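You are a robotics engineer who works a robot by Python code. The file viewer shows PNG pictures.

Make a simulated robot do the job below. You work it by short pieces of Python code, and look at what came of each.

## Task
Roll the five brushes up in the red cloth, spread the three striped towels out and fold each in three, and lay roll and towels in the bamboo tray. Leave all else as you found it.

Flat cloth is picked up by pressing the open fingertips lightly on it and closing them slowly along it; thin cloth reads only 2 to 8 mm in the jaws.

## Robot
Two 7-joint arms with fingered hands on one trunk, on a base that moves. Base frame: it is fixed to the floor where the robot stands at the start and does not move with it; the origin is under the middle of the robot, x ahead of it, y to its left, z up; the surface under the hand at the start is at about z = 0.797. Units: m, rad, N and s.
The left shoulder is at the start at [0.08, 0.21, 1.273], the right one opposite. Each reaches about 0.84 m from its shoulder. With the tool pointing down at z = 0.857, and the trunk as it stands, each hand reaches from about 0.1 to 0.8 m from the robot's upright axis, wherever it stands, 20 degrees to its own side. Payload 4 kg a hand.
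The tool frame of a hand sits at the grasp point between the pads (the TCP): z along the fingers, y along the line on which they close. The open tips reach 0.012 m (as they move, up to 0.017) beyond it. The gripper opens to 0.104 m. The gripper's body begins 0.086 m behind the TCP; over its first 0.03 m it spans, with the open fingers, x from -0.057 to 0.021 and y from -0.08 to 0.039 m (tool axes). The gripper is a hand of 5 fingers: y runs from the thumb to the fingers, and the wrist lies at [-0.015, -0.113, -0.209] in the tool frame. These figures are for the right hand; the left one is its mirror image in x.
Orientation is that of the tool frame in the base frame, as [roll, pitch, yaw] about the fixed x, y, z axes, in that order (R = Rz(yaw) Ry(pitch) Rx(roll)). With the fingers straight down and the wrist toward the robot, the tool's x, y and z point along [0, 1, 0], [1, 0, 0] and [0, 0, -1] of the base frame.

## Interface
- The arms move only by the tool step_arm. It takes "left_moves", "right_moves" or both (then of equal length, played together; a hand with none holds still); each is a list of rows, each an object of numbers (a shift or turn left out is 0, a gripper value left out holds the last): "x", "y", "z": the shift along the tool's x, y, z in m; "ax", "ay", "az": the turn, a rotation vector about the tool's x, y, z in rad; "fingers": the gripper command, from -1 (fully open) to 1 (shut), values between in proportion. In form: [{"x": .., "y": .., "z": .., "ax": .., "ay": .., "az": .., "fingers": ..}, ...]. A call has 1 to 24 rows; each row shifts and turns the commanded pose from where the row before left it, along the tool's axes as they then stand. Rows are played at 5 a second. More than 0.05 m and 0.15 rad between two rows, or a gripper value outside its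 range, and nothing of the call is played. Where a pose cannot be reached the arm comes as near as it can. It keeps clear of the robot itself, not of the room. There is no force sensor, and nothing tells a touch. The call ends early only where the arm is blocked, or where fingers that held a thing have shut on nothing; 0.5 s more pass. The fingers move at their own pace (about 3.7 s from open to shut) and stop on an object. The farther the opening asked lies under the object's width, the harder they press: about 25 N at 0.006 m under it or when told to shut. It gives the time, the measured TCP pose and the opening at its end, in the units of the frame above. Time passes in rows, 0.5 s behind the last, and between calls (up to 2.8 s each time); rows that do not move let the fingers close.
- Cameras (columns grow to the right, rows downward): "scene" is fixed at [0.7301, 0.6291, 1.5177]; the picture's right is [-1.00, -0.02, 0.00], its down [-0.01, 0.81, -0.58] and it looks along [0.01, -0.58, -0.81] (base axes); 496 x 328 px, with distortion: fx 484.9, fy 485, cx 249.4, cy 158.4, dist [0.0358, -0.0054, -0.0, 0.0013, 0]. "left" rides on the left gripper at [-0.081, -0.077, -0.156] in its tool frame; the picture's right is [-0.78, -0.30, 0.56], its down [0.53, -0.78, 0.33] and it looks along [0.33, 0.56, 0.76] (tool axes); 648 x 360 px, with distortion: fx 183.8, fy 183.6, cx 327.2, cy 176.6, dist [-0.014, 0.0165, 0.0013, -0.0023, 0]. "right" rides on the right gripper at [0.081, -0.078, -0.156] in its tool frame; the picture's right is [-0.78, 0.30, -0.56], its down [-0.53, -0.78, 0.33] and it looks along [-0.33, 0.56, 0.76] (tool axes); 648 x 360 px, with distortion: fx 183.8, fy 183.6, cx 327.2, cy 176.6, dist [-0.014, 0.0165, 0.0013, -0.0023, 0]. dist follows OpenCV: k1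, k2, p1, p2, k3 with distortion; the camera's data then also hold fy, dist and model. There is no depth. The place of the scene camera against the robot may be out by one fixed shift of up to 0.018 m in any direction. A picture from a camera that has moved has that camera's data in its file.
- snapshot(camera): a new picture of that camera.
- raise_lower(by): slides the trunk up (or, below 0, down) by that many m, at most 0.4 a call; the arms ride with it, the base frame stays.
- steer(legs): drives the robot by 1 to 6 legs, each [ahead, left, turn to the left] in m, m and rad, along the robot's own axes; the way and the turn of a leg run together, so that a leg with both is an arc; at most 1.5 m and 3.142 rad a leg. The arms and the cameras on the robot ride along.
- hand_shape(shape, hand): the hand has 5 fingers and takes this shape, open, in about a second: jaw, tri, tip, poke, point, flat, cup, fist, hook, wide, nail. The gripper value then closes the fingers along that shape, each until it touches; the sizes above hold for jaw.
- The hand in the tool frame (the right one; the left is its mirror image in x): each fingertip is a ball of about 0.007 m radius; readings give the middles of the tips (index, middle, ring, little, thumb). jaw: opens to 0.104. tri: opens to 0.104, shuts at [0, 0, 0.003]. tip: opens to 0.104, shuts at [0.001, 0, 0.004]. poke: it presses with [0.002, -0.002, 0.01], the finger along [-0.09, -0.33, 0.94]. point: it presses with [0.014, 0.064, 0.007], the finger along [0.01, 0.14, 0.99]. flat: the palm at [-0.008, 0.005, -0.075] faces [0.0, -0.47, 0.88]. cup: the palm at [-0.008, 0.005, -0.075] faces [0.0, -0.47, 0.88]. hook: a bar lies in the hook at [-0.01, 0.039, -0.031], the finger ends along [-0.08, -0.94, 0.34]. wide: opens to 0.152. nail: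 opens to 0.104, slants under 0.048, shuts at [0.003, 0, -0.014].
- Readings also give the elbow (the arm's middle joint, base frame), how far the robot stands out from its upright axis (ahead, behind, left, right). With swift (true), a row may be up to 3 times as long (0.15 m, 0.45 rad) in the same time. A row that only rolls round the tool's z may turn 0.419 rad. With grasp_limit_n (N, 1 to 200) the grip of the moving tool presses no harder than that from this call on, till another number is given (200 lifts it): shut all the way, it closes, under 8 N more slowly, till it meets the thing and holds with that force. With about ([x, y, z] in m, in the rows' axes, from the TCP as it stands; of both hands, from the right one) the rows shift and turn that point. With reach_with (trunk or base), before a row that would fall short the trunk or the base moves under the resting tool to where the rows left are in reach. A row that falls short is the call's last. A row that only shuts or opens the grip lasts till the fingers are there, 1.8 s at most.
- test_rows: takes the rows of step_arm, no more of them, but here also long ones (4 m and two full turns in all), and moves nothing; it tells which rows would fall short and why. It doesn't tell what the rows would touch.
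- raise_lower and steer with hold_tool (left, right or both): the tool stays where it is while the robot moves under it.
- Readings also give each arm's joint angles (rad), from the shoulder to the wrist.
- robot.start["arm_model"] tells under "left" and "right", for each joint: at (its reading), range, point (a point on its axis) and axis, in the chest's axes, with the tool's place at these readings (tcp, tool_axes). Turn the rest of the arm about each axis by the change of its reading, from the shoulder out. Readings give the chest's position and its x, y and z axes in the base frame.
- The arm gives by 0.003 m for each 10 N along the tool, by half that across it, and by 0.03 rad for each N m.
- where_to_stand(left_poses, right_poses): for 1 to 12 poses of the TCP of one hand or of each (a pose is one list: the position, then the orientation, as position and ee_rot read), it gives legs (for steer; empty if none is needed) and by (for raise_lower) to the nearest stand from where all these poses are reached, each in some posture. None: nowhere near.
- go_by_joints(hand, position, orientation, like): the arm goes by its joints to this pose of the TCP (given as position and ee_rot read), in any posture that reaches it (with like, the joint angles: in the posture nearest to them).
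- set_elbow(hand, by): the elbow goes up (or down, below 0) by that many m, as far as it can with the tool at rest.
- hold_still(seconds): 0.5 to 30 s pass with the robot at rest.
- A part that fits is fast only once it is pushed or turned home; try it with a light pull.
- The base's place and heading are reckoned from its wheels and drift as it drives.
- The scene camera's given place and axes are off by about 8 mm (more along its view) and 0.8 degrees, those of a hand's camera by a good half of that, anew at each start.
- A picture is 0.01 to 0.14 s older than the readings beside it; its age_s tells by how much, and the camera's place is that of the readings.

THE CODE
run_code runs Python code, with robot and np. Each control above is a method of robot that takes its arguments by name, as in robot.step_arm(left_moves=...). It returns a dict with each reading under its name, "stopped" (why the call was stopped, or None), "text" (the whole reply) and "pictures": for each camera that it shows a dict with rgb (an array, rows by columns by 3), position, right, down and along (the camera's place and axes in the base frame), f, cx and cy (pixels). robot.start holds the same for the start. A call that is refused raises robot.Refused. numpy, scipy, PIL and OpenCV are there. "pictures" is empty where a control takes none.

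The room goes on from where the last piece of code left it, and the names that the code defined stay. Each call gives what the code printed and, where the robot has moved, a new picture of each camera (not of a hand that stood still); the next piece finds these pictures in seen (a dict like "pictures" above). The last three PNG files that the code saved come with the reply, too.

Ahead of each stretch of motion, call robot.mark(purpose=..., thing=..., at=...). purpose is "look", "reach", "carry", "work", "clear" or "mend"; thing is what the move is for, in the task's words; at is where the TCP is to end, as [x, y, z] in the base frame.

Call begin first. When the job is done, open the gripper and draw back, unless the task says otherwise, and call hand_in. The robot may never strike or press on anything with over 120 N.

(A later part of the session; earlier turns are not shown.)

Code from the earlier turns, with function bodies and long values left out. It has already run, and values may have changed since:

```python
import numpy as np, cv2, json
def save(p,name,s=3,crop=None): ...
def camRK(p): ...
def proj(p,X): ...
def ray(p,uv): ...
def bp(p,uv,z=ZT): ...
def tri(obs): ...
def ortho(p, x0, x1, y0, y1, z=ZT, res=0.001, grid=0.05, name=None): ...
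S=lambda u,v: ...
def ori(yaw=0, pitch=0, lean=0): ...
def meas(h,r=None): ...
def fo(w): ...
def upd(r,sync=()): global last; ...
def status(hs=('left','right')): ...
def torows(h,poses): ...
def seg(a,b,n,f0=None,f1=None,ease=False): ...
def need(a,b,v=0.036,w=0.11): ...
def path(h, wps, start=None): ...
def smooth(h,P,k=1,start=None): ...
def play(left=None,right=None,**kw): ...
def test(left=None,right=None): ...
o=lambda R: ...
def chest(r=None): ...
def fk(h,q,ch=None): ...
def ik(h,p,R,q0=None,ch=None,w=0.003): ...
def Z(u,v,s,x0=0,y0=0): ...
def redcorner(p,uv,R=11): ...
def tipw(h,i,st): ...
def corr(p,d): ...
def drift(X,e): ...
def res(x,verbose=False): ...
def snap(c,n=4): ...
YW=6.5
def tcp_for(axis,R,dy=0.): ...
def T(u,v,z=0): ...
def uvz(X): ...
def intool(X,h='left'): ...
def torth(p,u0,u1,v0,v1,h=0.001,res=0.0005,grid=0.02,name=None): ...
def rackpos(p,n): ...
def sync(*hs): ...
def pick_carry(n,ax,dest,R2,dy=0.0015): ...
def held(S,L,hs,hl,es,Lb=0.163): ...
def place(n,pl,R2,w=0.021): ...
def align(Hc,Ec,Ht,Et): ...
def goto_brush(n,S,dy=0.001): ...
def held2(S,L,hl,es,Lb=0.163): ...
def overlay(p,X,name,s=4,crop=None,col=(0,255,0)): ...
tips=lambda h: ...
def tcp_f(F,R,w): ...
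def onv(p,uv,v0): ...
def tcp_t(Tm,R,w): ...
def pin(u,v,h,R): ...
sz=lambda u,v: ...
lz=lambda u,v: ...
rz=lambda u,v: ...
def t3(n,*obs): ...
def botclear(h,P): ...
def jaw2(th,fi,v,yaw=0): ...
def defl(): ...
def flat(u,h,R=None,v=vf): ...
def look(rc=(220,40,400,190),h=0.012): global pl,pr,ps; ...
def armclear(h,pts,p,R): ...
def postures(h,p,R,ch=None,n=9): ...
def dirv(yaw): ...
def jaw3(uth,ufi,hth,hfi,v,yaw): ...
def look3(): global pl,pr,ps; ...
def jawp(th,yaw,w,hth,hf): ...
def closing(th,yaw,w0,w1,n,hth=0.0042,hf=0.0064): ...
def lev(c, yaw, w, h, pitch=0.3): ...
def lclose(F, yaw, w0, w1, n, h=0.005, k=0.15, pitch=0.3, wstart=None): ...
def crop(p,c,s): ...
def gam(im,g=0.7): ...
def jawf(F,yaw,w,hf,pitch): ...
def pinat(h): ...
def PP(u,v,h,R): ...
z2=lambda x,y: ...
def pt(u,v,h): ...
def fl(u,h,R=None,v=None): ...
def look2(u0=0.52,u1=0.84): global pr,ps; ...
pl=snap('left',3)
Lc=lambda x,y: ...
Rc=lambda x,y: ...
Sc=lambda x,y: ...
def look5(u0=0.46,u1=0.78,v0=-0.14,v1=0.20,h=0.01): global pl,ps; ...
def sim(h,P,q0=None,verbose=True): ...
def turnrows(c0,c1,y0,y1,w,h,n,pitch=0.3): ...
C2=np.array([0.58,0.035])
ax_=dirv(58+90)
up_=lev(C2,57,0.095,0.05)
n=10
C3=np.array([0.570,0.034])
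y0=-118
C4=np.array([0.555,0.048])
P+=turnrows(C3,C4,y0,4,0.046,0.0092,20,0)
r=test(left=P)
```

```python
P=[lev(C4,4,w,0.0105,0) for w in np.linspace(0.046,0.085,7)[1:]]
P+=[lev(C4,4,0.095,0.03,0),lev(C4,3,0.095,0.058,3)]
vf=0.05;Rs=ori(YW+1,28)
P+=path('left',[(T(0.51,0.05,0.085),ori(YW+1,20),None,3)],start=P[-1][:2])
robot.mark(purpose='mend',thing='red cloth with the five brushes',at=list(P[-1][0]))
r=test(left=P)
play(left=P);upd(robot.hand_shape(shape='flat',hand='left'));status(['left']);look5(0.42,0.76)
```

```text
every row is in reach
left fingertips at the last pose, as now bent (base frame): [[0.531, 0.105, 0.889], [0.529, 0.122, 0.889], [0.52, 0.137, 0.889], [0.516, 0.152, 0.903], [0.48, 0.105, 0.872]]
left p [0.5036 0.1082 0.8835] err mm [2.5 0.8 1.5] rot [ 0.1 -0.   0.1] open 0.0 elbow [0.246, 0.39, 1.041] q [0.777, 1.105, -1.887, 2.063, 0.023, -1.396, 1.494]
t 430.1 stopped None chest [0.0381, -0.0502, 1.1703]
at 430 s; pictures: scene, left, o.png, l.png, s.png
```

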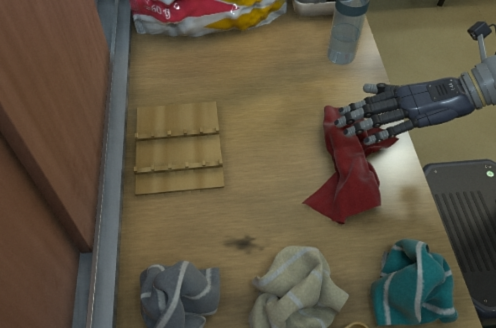

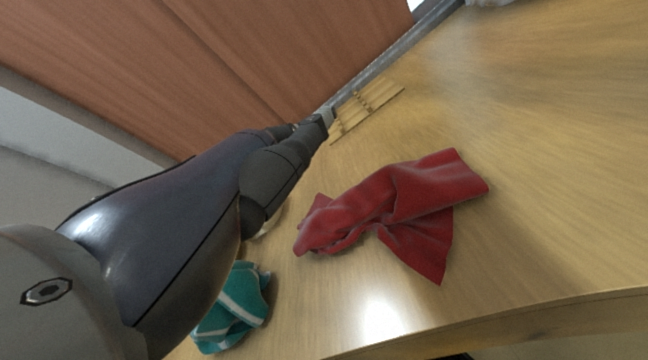

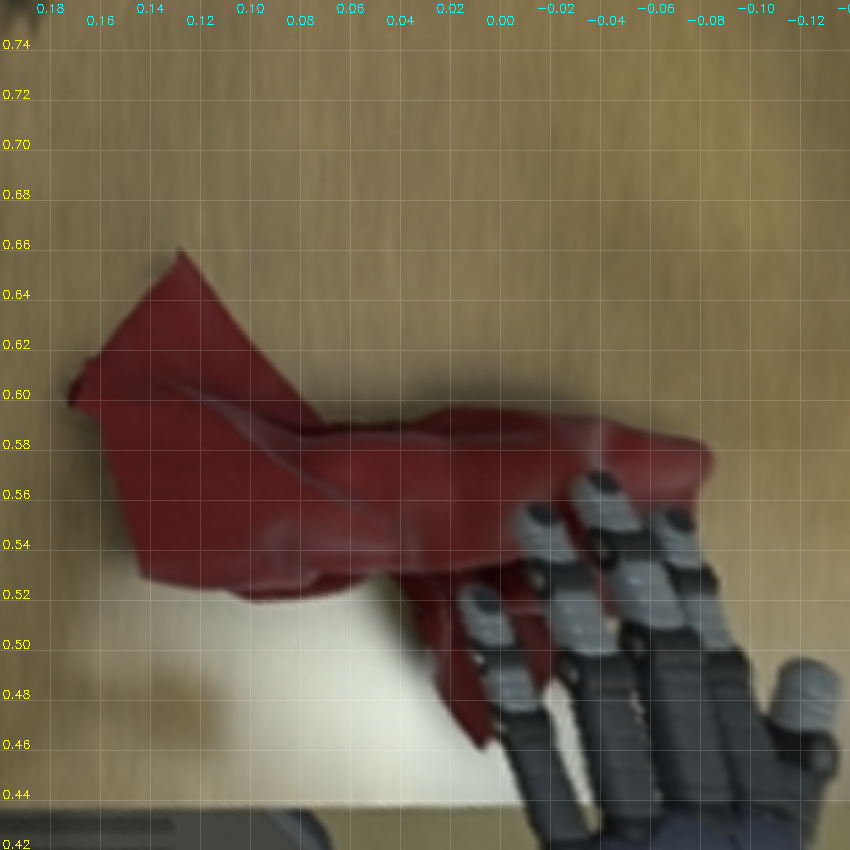

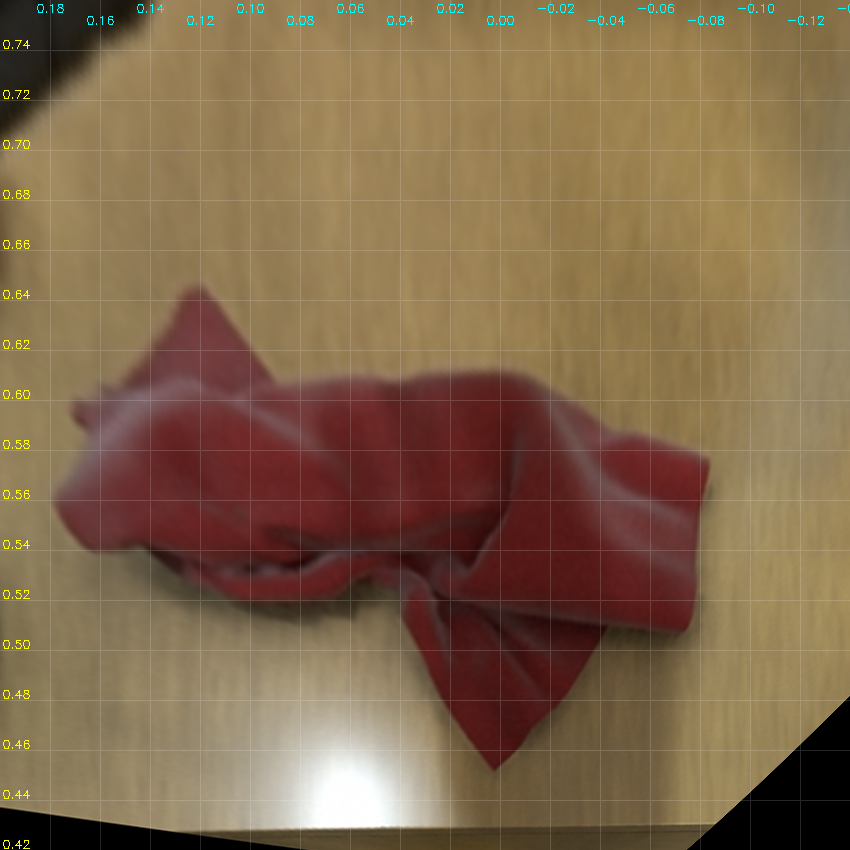

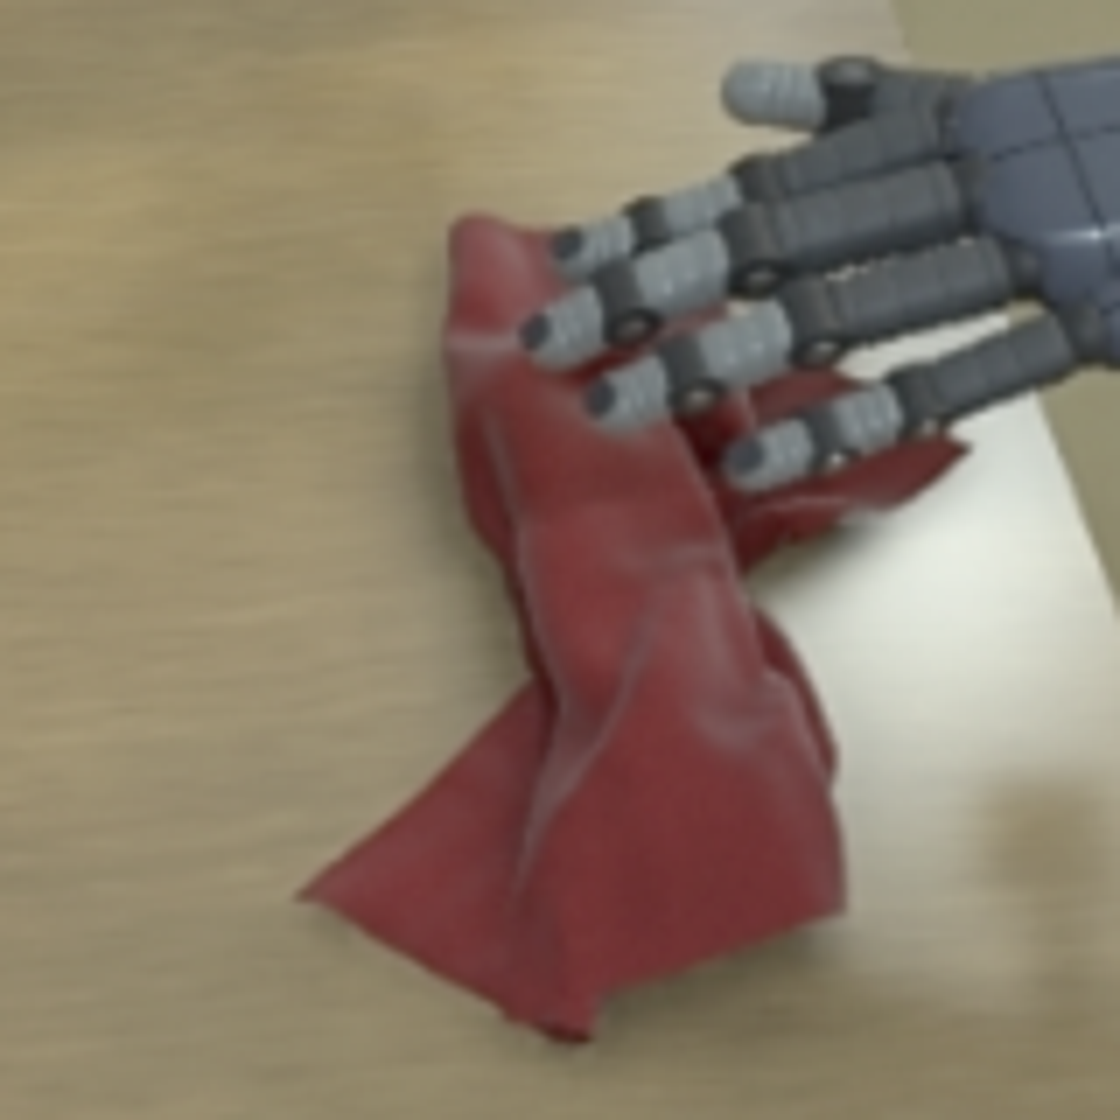

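```python
robot.mark(purpose='mend',thing='red cloth with the five brushes',at=list(fl(0.665,0.034)[0]))
P=path('left',[fl(0.556,0.066)+(3,),fl(0.56,0.046)+(3,),fl(0.60,0.039)+(7,),fl(0.665,0.034)+(10,)])
r=test(left=P)
play(left=P);print(defl());status(['left']);look5(0.42,0.76);save(gam(pl['rgb']),'l.png',3,(220,0,600,300))
```

```text
every row is in reach
left fingertips at the last pose, as now bent (base frame): [[0.647, 0.113, 0.826], [0.655, 0.136, 0.829], [0.642, 0.156, 0.826], [0.616, 0.173, 0.826], [0.605, 0.071, 0.83]]
(array([-5.2, -0.3,  0.6, -4.7, -0.2]), array([1.9, 0.7, 1.1]))
left p [0.5731 0.1146 0.7652] err mm [1.9 0.7 1.1] rot [ 0.1  0.  -0. ] open 0.0 elbow [0.251, 0.358, 1.002] q [0.684, 0.942, -2.065, 1.564, -0.387, -1.086, 1.812]
t 435.2 stopped None chest [0.0382, -0.0503, 1.1708]
at 435 s; pictures: scene, left, o.png, s.png, l.png
```

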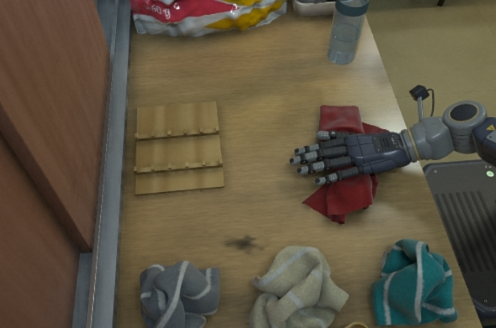

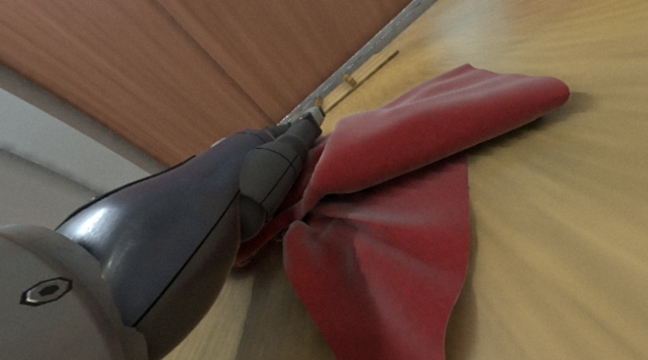

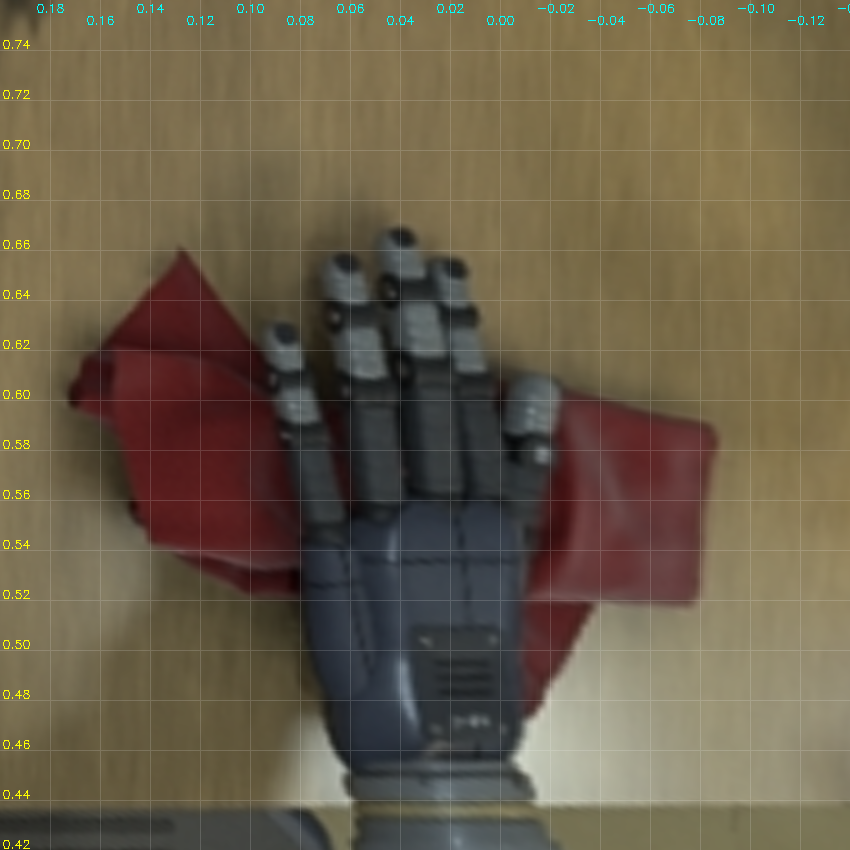

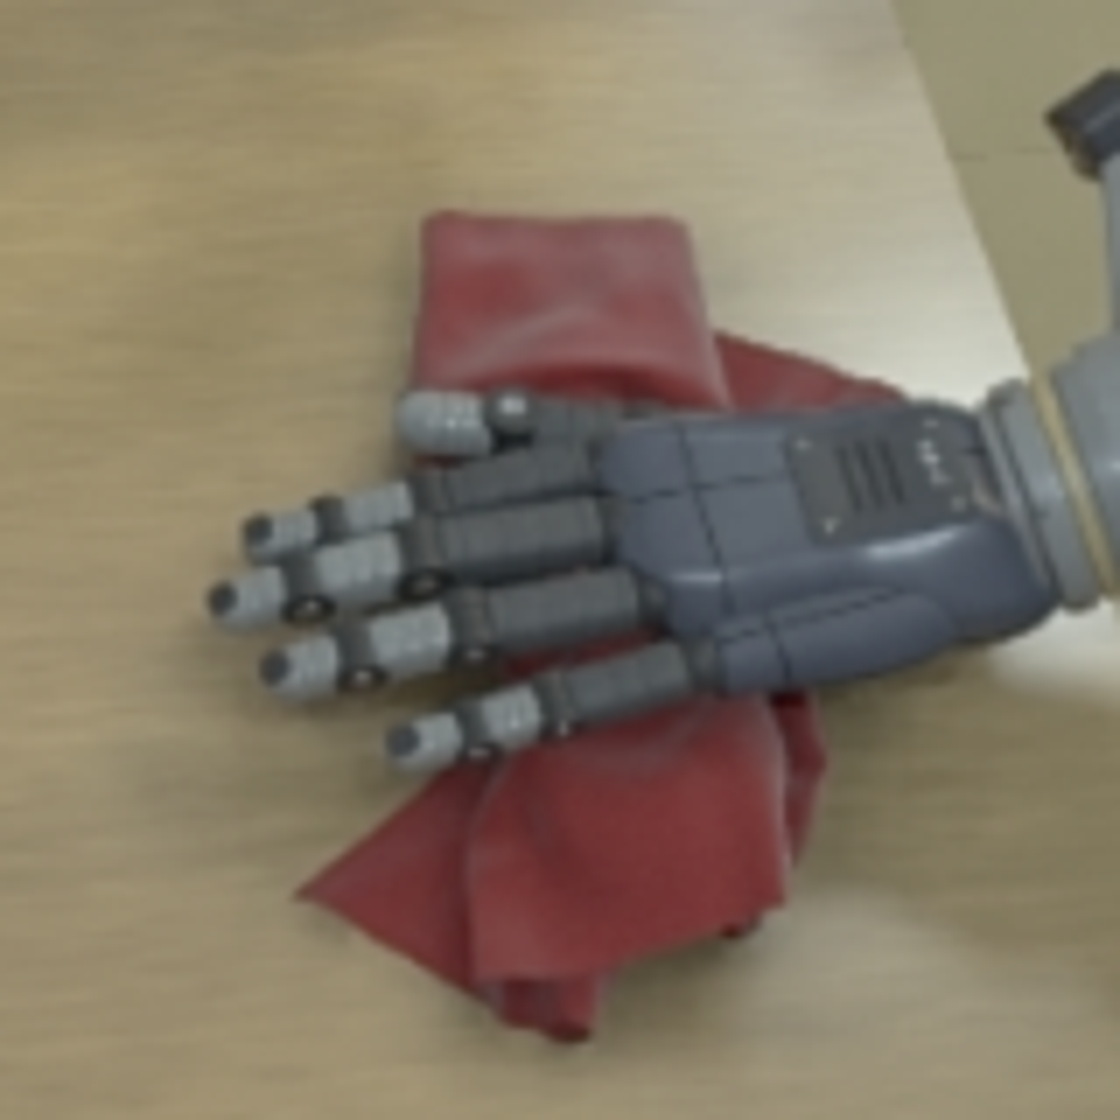

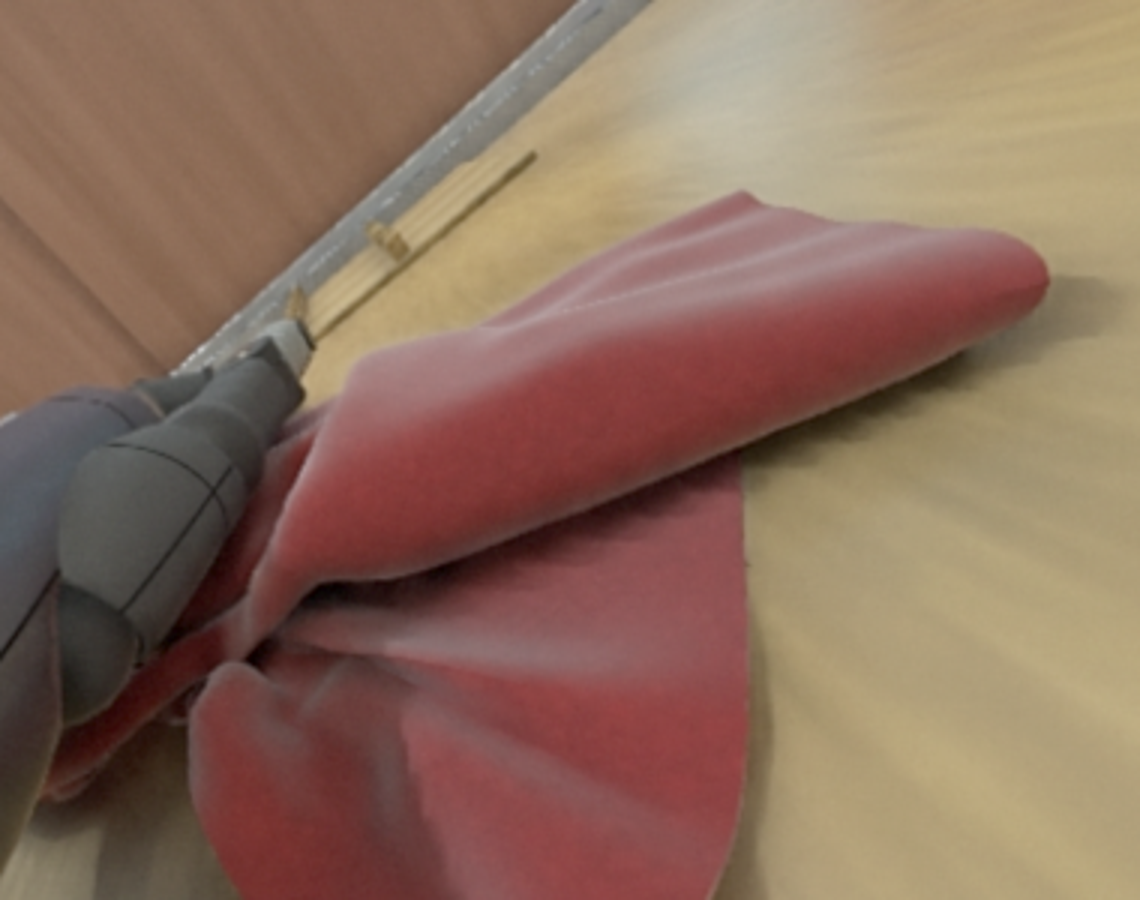

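```python
robot.mark(purpose='mend',thing='red cloth with the five brushes',at=list(fl(0.645,0.022)[0]))
P=path('left',[fl(0.655,0.05)+(1,),fl(0.575,0.05)+(3,),fl(0.56,0.04)+(1,),fl(0.562,0.024)+(3,),fl(0.60,0.022)+(6,),fl(0.645,0.022)+(7,)])
play(left=P);print(defl());status(['left']);look5(0.42,0.76);save(gam(pl['rgb']),'l.png',3,(220,0,600,300))
```

```text
(array([ 3.9,  0.4, -0.5,  4.1,  0.9]), array([2.3, 0.4, 5.3]))
left p [0.5536 0.112  0.7574] err mm [2.3 0.4 5.3] rot [-0.9  0.1  0.1] open 0.0 elbow [0.244, 0.359, 0.996] q [0.712, 0.915, -2.128, 1.588, -0.456, -1.126, 1.855]
t 439.9 stopped None chest [0.0369, -0.0507, 1.1705]
at 441 s; pictures: scene, left, o.png, s.png, l.png
```

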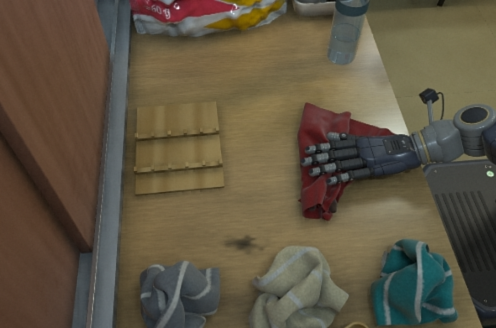

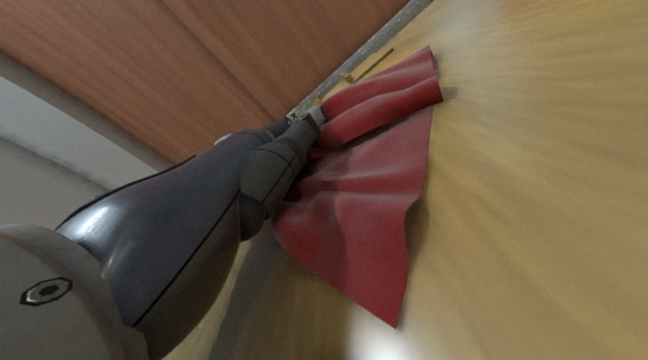

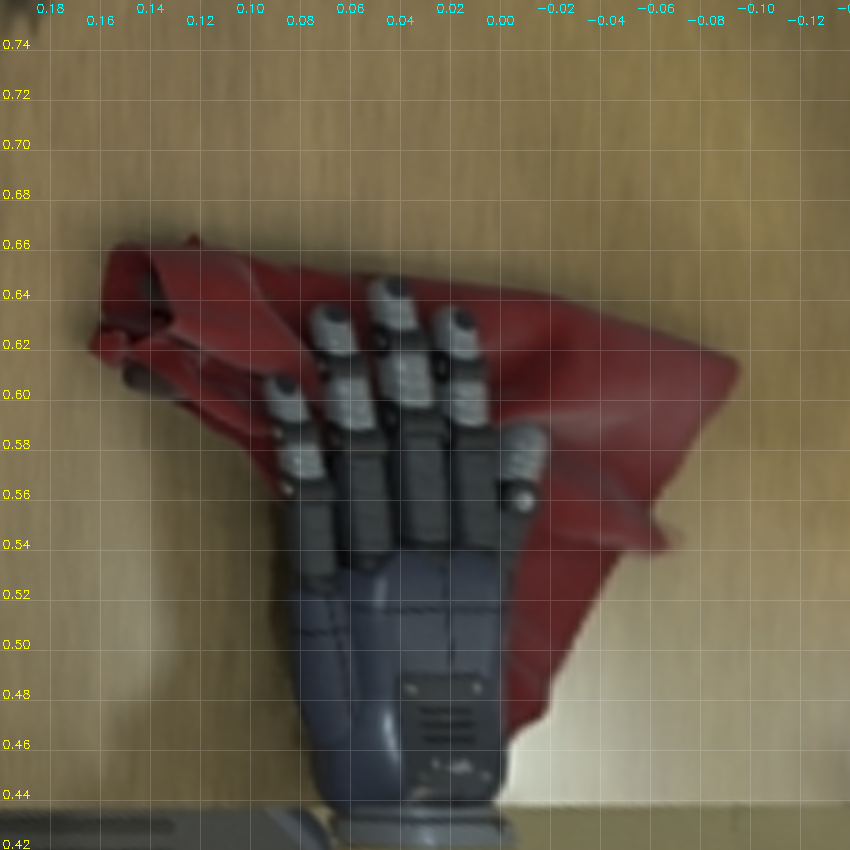

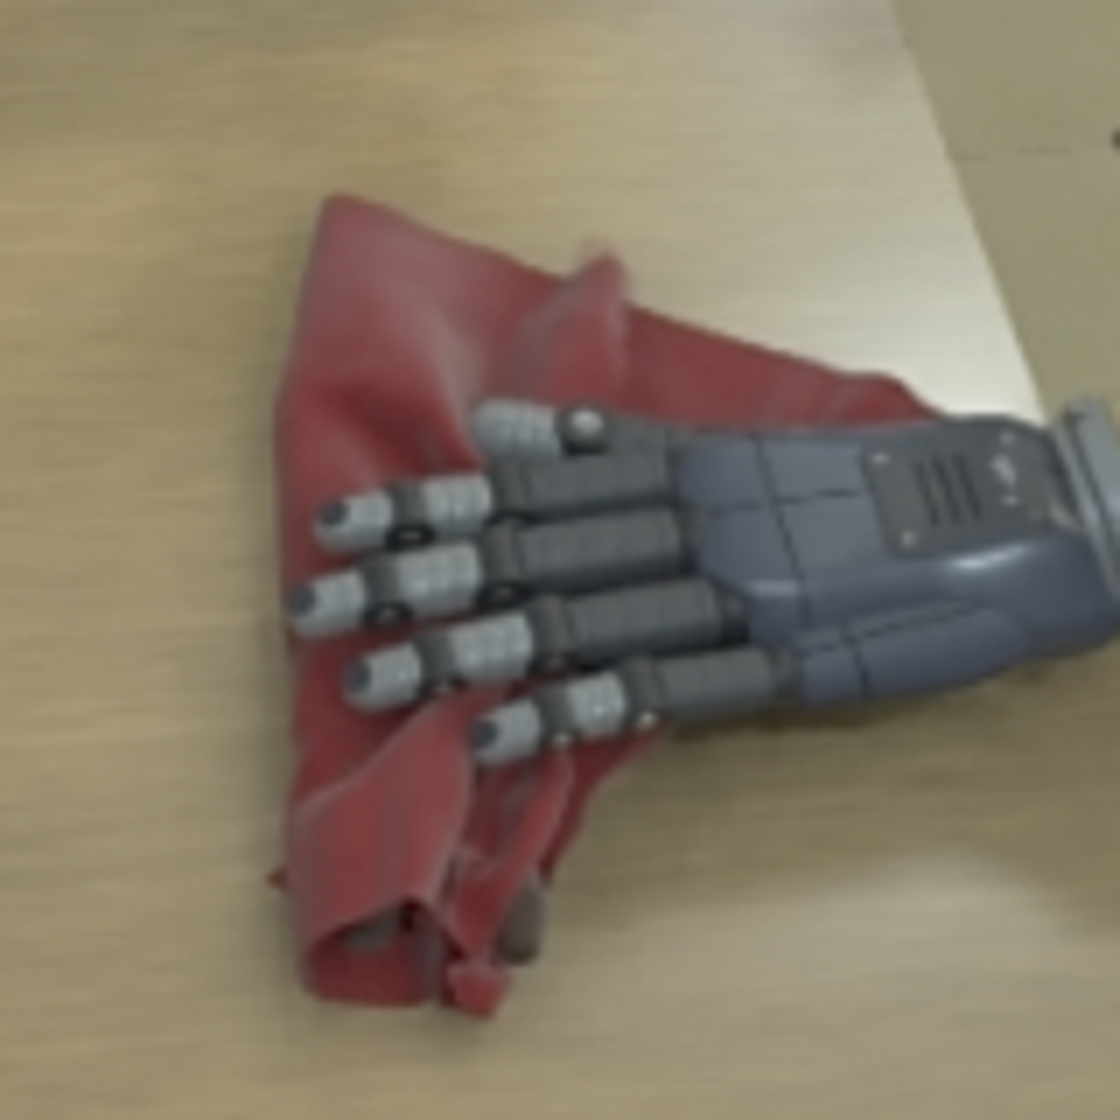

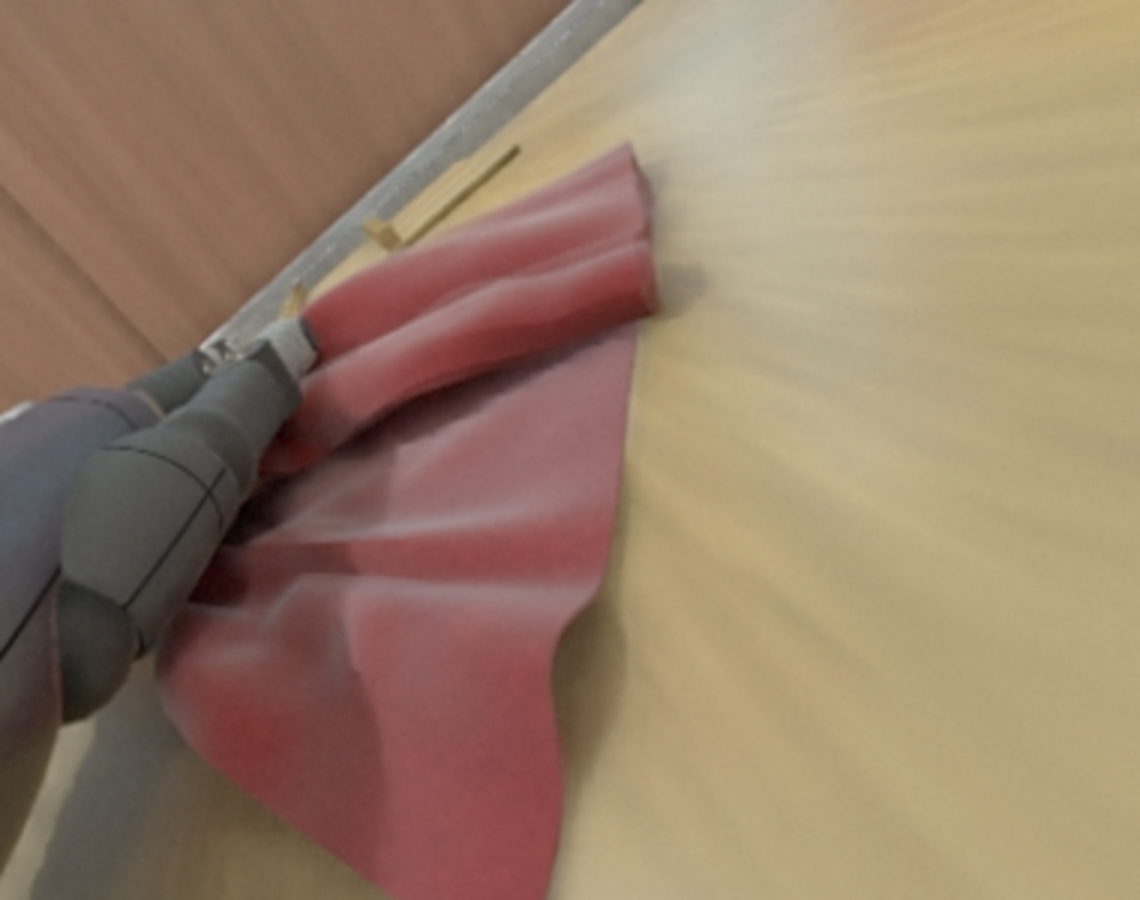

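```python
robot.mark(purpose='mend',thing='red cloth with the five brushes',at=list(fl(0.70,0.024)[0]))
P=path('left',[fl(0.665,0.025)+(3,),fl(0.665,0.046)+(2,),fl(0.615,0.052)+(2,),fl(0.603,0.042)+(1,),fl(0.605,0.025)+(3,),fl(0.70,0.023)+(13,)])
play(left=P);print(defl());status(['left']);look5(0.42,0.76);save(gam(pl['rgb']),'l.png',3,(220,0,600,300))
```

```text
(array([-1.1,  0.4,  0.7, -0.4,  0.9]), array([2.6, 1.8, 1.2]))
left p [0.6085 0.1197 0.7543] err mm [2.6 1.8 1.2] rot [ 0.1  0.  -0. ] open 0.096 elbow [0.267, 0.346, 1.005] q [0.606, 0.956, -2.004, 1.417, -0.358, -0.99, 1.833]
t 446.1 stopped None chest [0.0384, -0.0503, 1.1706]
at 447 s; pictures: scene, left, o.png, s.png, l.png
```

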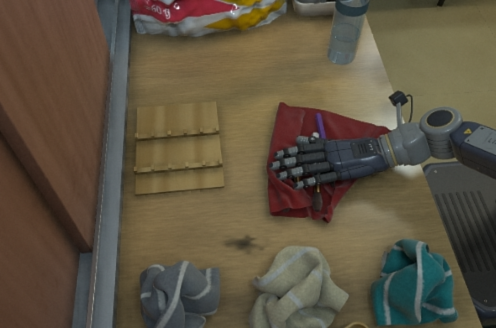

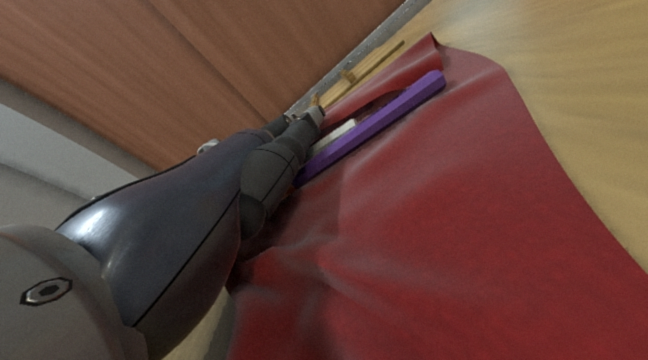

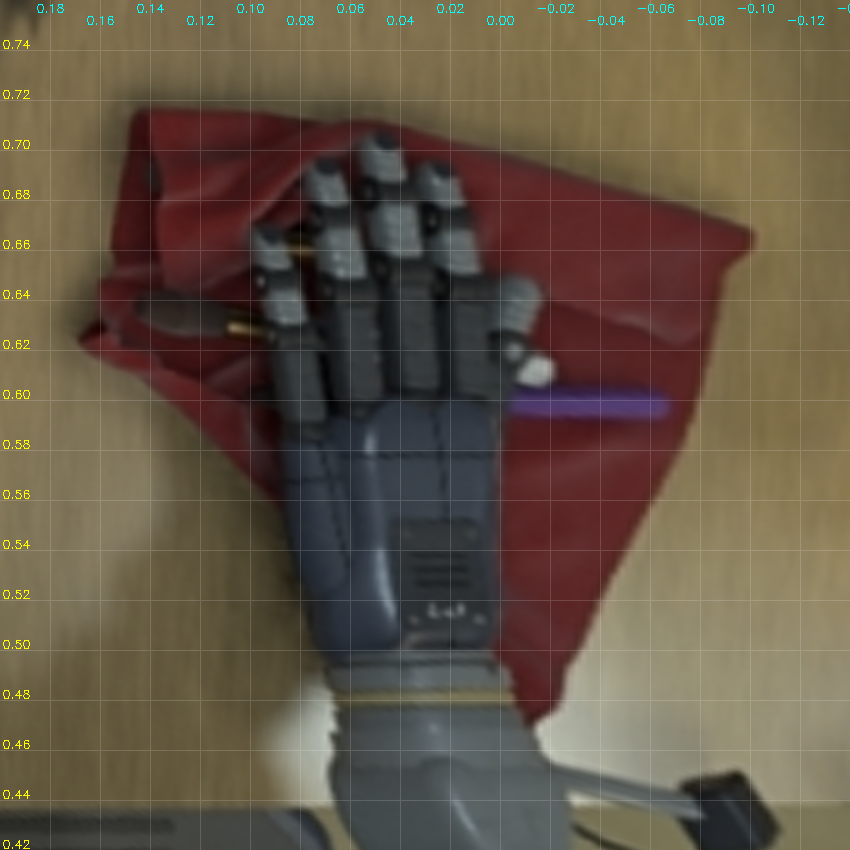

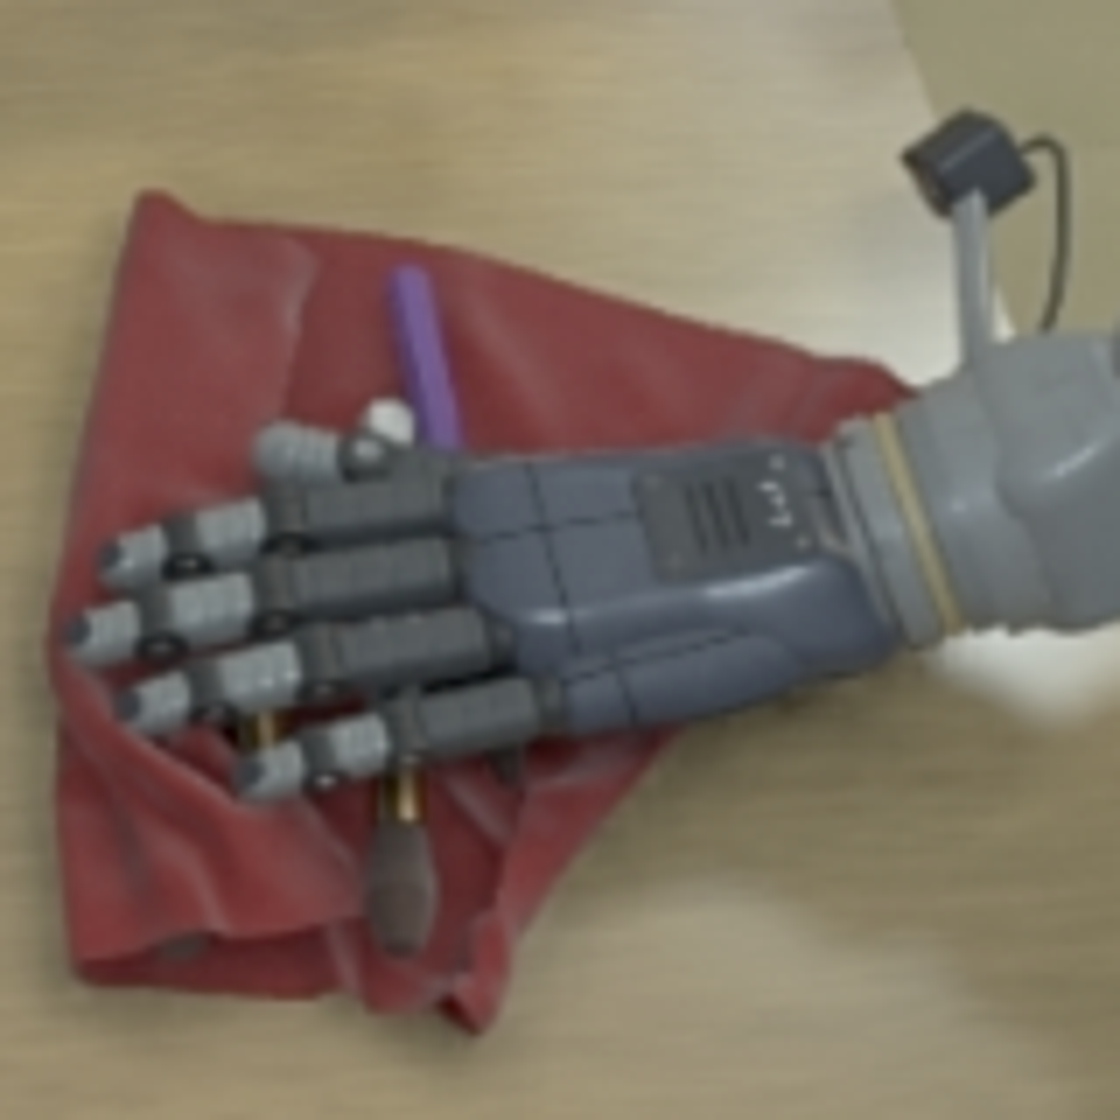

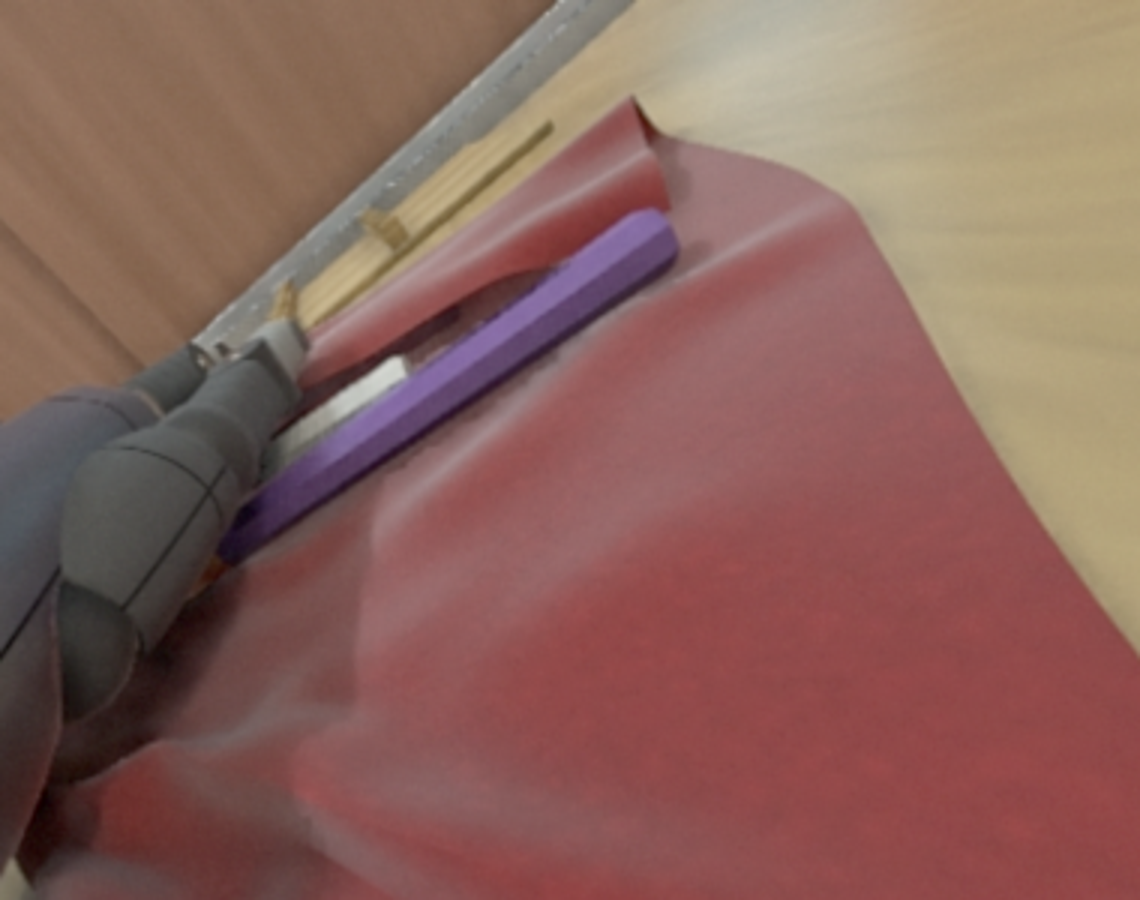

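```python
tg=(T(0.47,0.06,0.13),ori(YW,15))
robot.mark(purpose='mend',thing='red cloth with the five brushes',at=list(tg[0]))
P=path('left',[fl(0.70,0.05)+(2,),fl(0.67,0.10)+(2,),tg+(None,5)])
play(left=P);status(['left']);look5(0.42,0.76)
```

```text
left p [0.4637 0.1139 0.9279] err mm [3.5 1.1 0.9] rot [-0.2 -0.   0.2] open 0.096 elbow [0.25, 0.407, 1.083] q [0.799, 1.26, -1.778, 2.243, 0.293, -1.508, 1.475]
t 449.9 stopped None chest [0.0381, -0.0501, 1.1703]
at 450 s; pictures: scene, left, o.png, l.png, s.png
```

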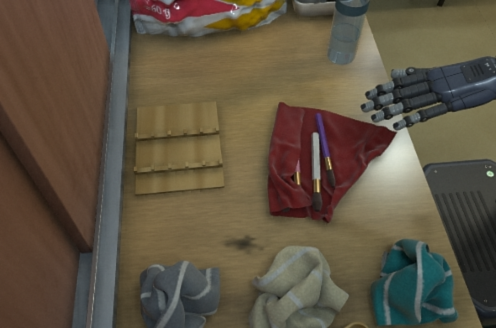

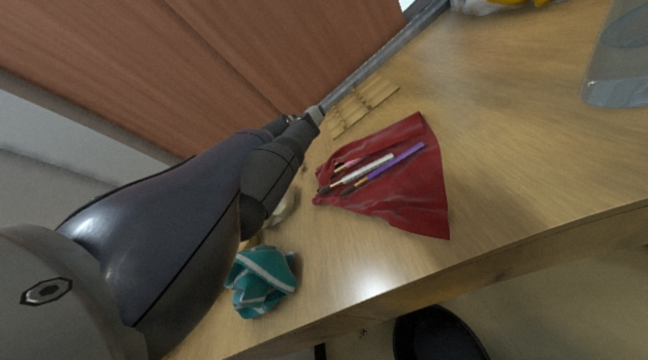

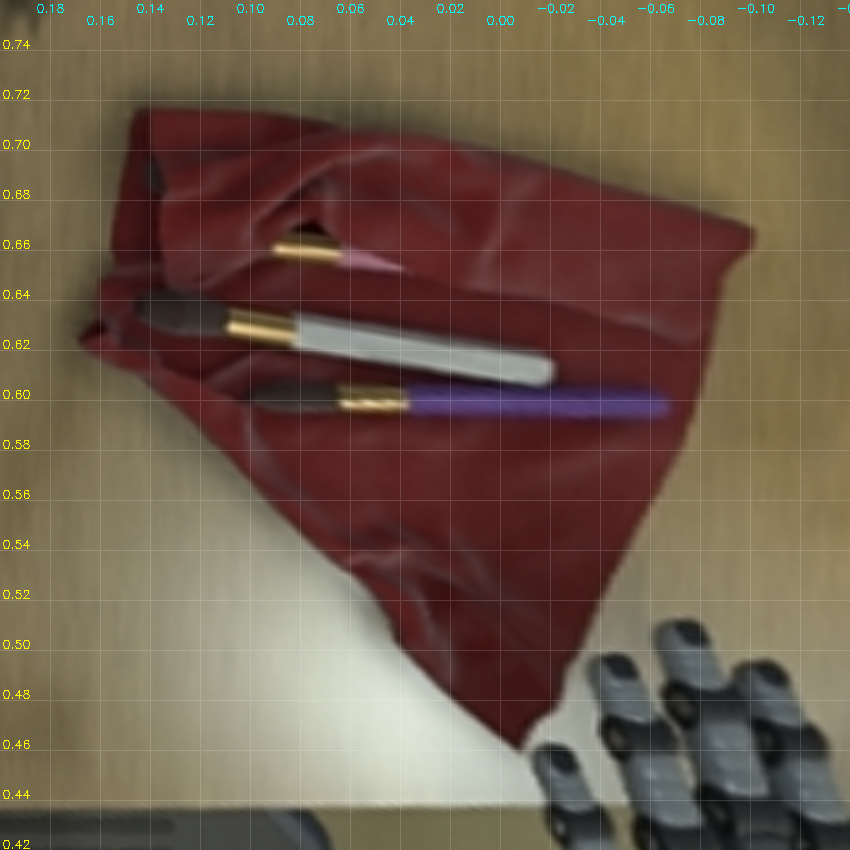

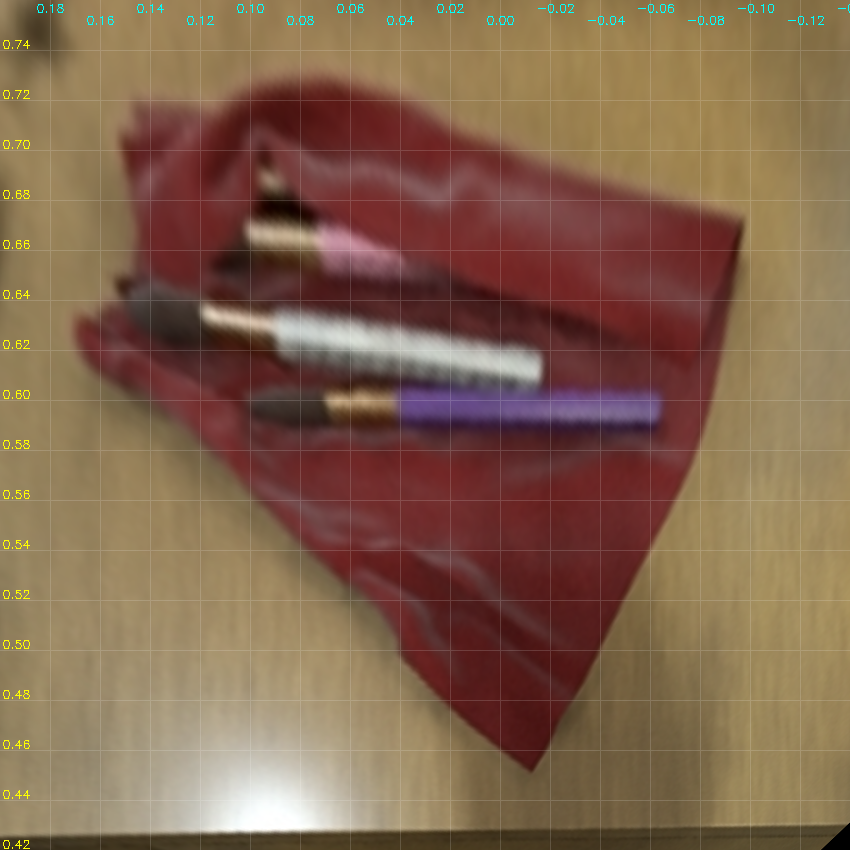

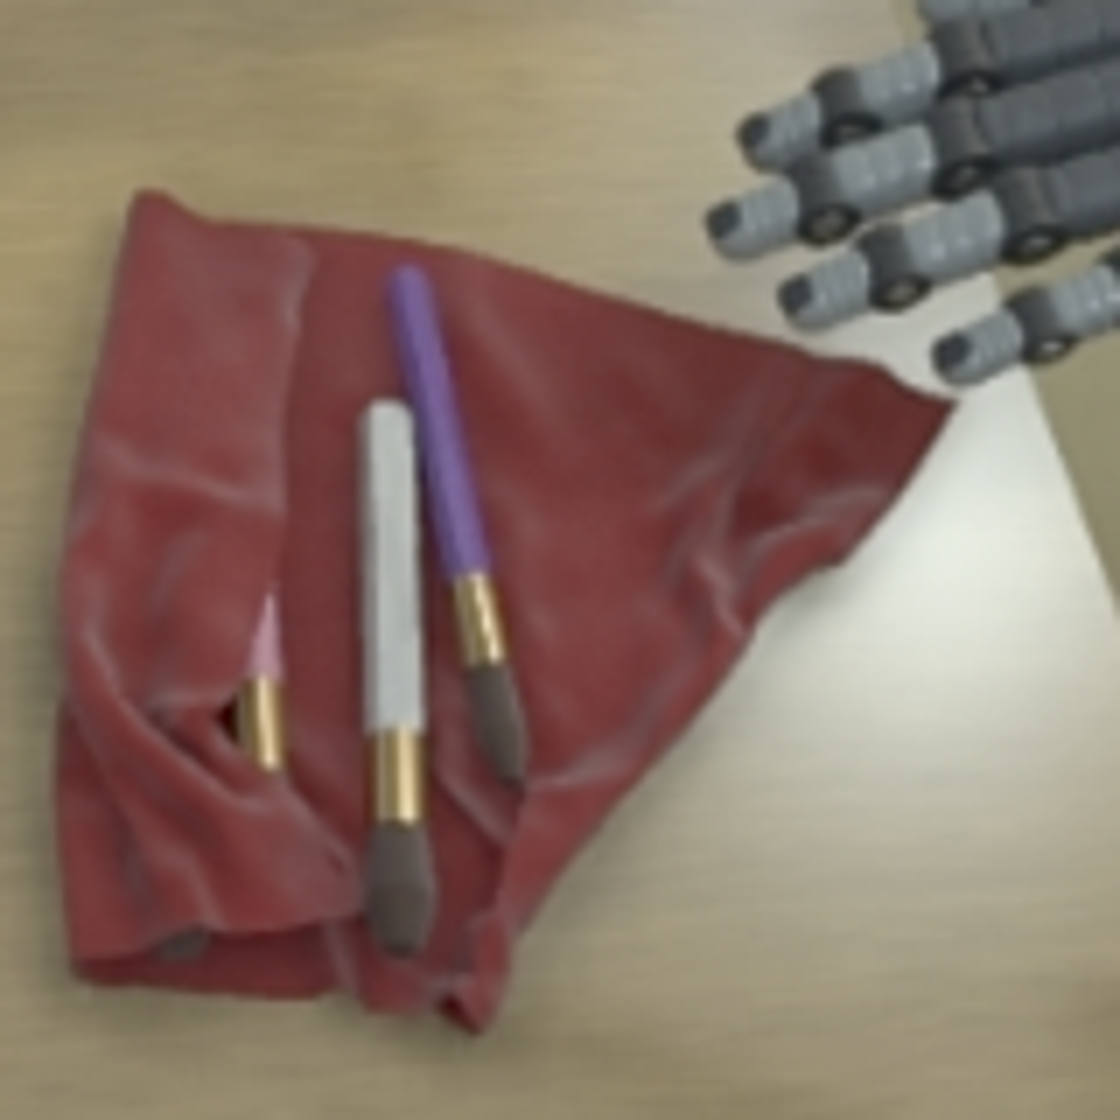

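```python
yw=-10
A=jawp((0.572,0.051),yw,0.104,0.06,0.09);B=jawp((0.574,0.051),yw,0.104,0.0105,0.040);Cc=jawp((0.600,0.047),yw,0.104,0.0105,0.036);D=jawp((0.606,0.046),yw,0.104,0.0105,0.0085)
robot.mark(purpose='mend',thing='five brushes',at=list(D[0]))
upd(robot.hand_shape(shape='jaw',hand='left'))
P=path('left',[A[:2]+(0.104,4),B[:2]+(None,4),Cc[:2]+(None,5),D[:2]+(None,4)])
r=test(left=P)
play(left=P);status(['left']);print([uvz(t).round(4) for t in tips('left')]);look5(0.42,0.76)
```

```text
every row is in reach
left fingertips at the last pose, as now bent (base frame): [[0.72, 0.102, 0.809], [0.722, 0.119, 0.807], [0.728, 0.136, 0.814], [0.723, 0.153, 0.832], [0.606, 0.106, 0.807]]
left p [0.6602 0.111  0.8114] err mm [3.6 0.3 1.4] rot [0.2 0.  0.1] open 0.1029 elbow [0.334, 0.33, 1.1] q [0.403, 1.319, -1.759, 1.15, 0.927, -0.819, 0.86]
t 454.8 stopped None chest [0.0387, -0.0503, 1.1711]
[array([0.7239, 0.0197, 0.0102]), array([0.7285, 0.0356, 0.0096]), array([0.732 , 0.0527, 0.0133]), array([0.7331, 0.0681, 0.0322]), array([0.6104, 0.0458, 0.0126])]
at 455 s; pictures: scene, left, o.png, l.png, s.png
```

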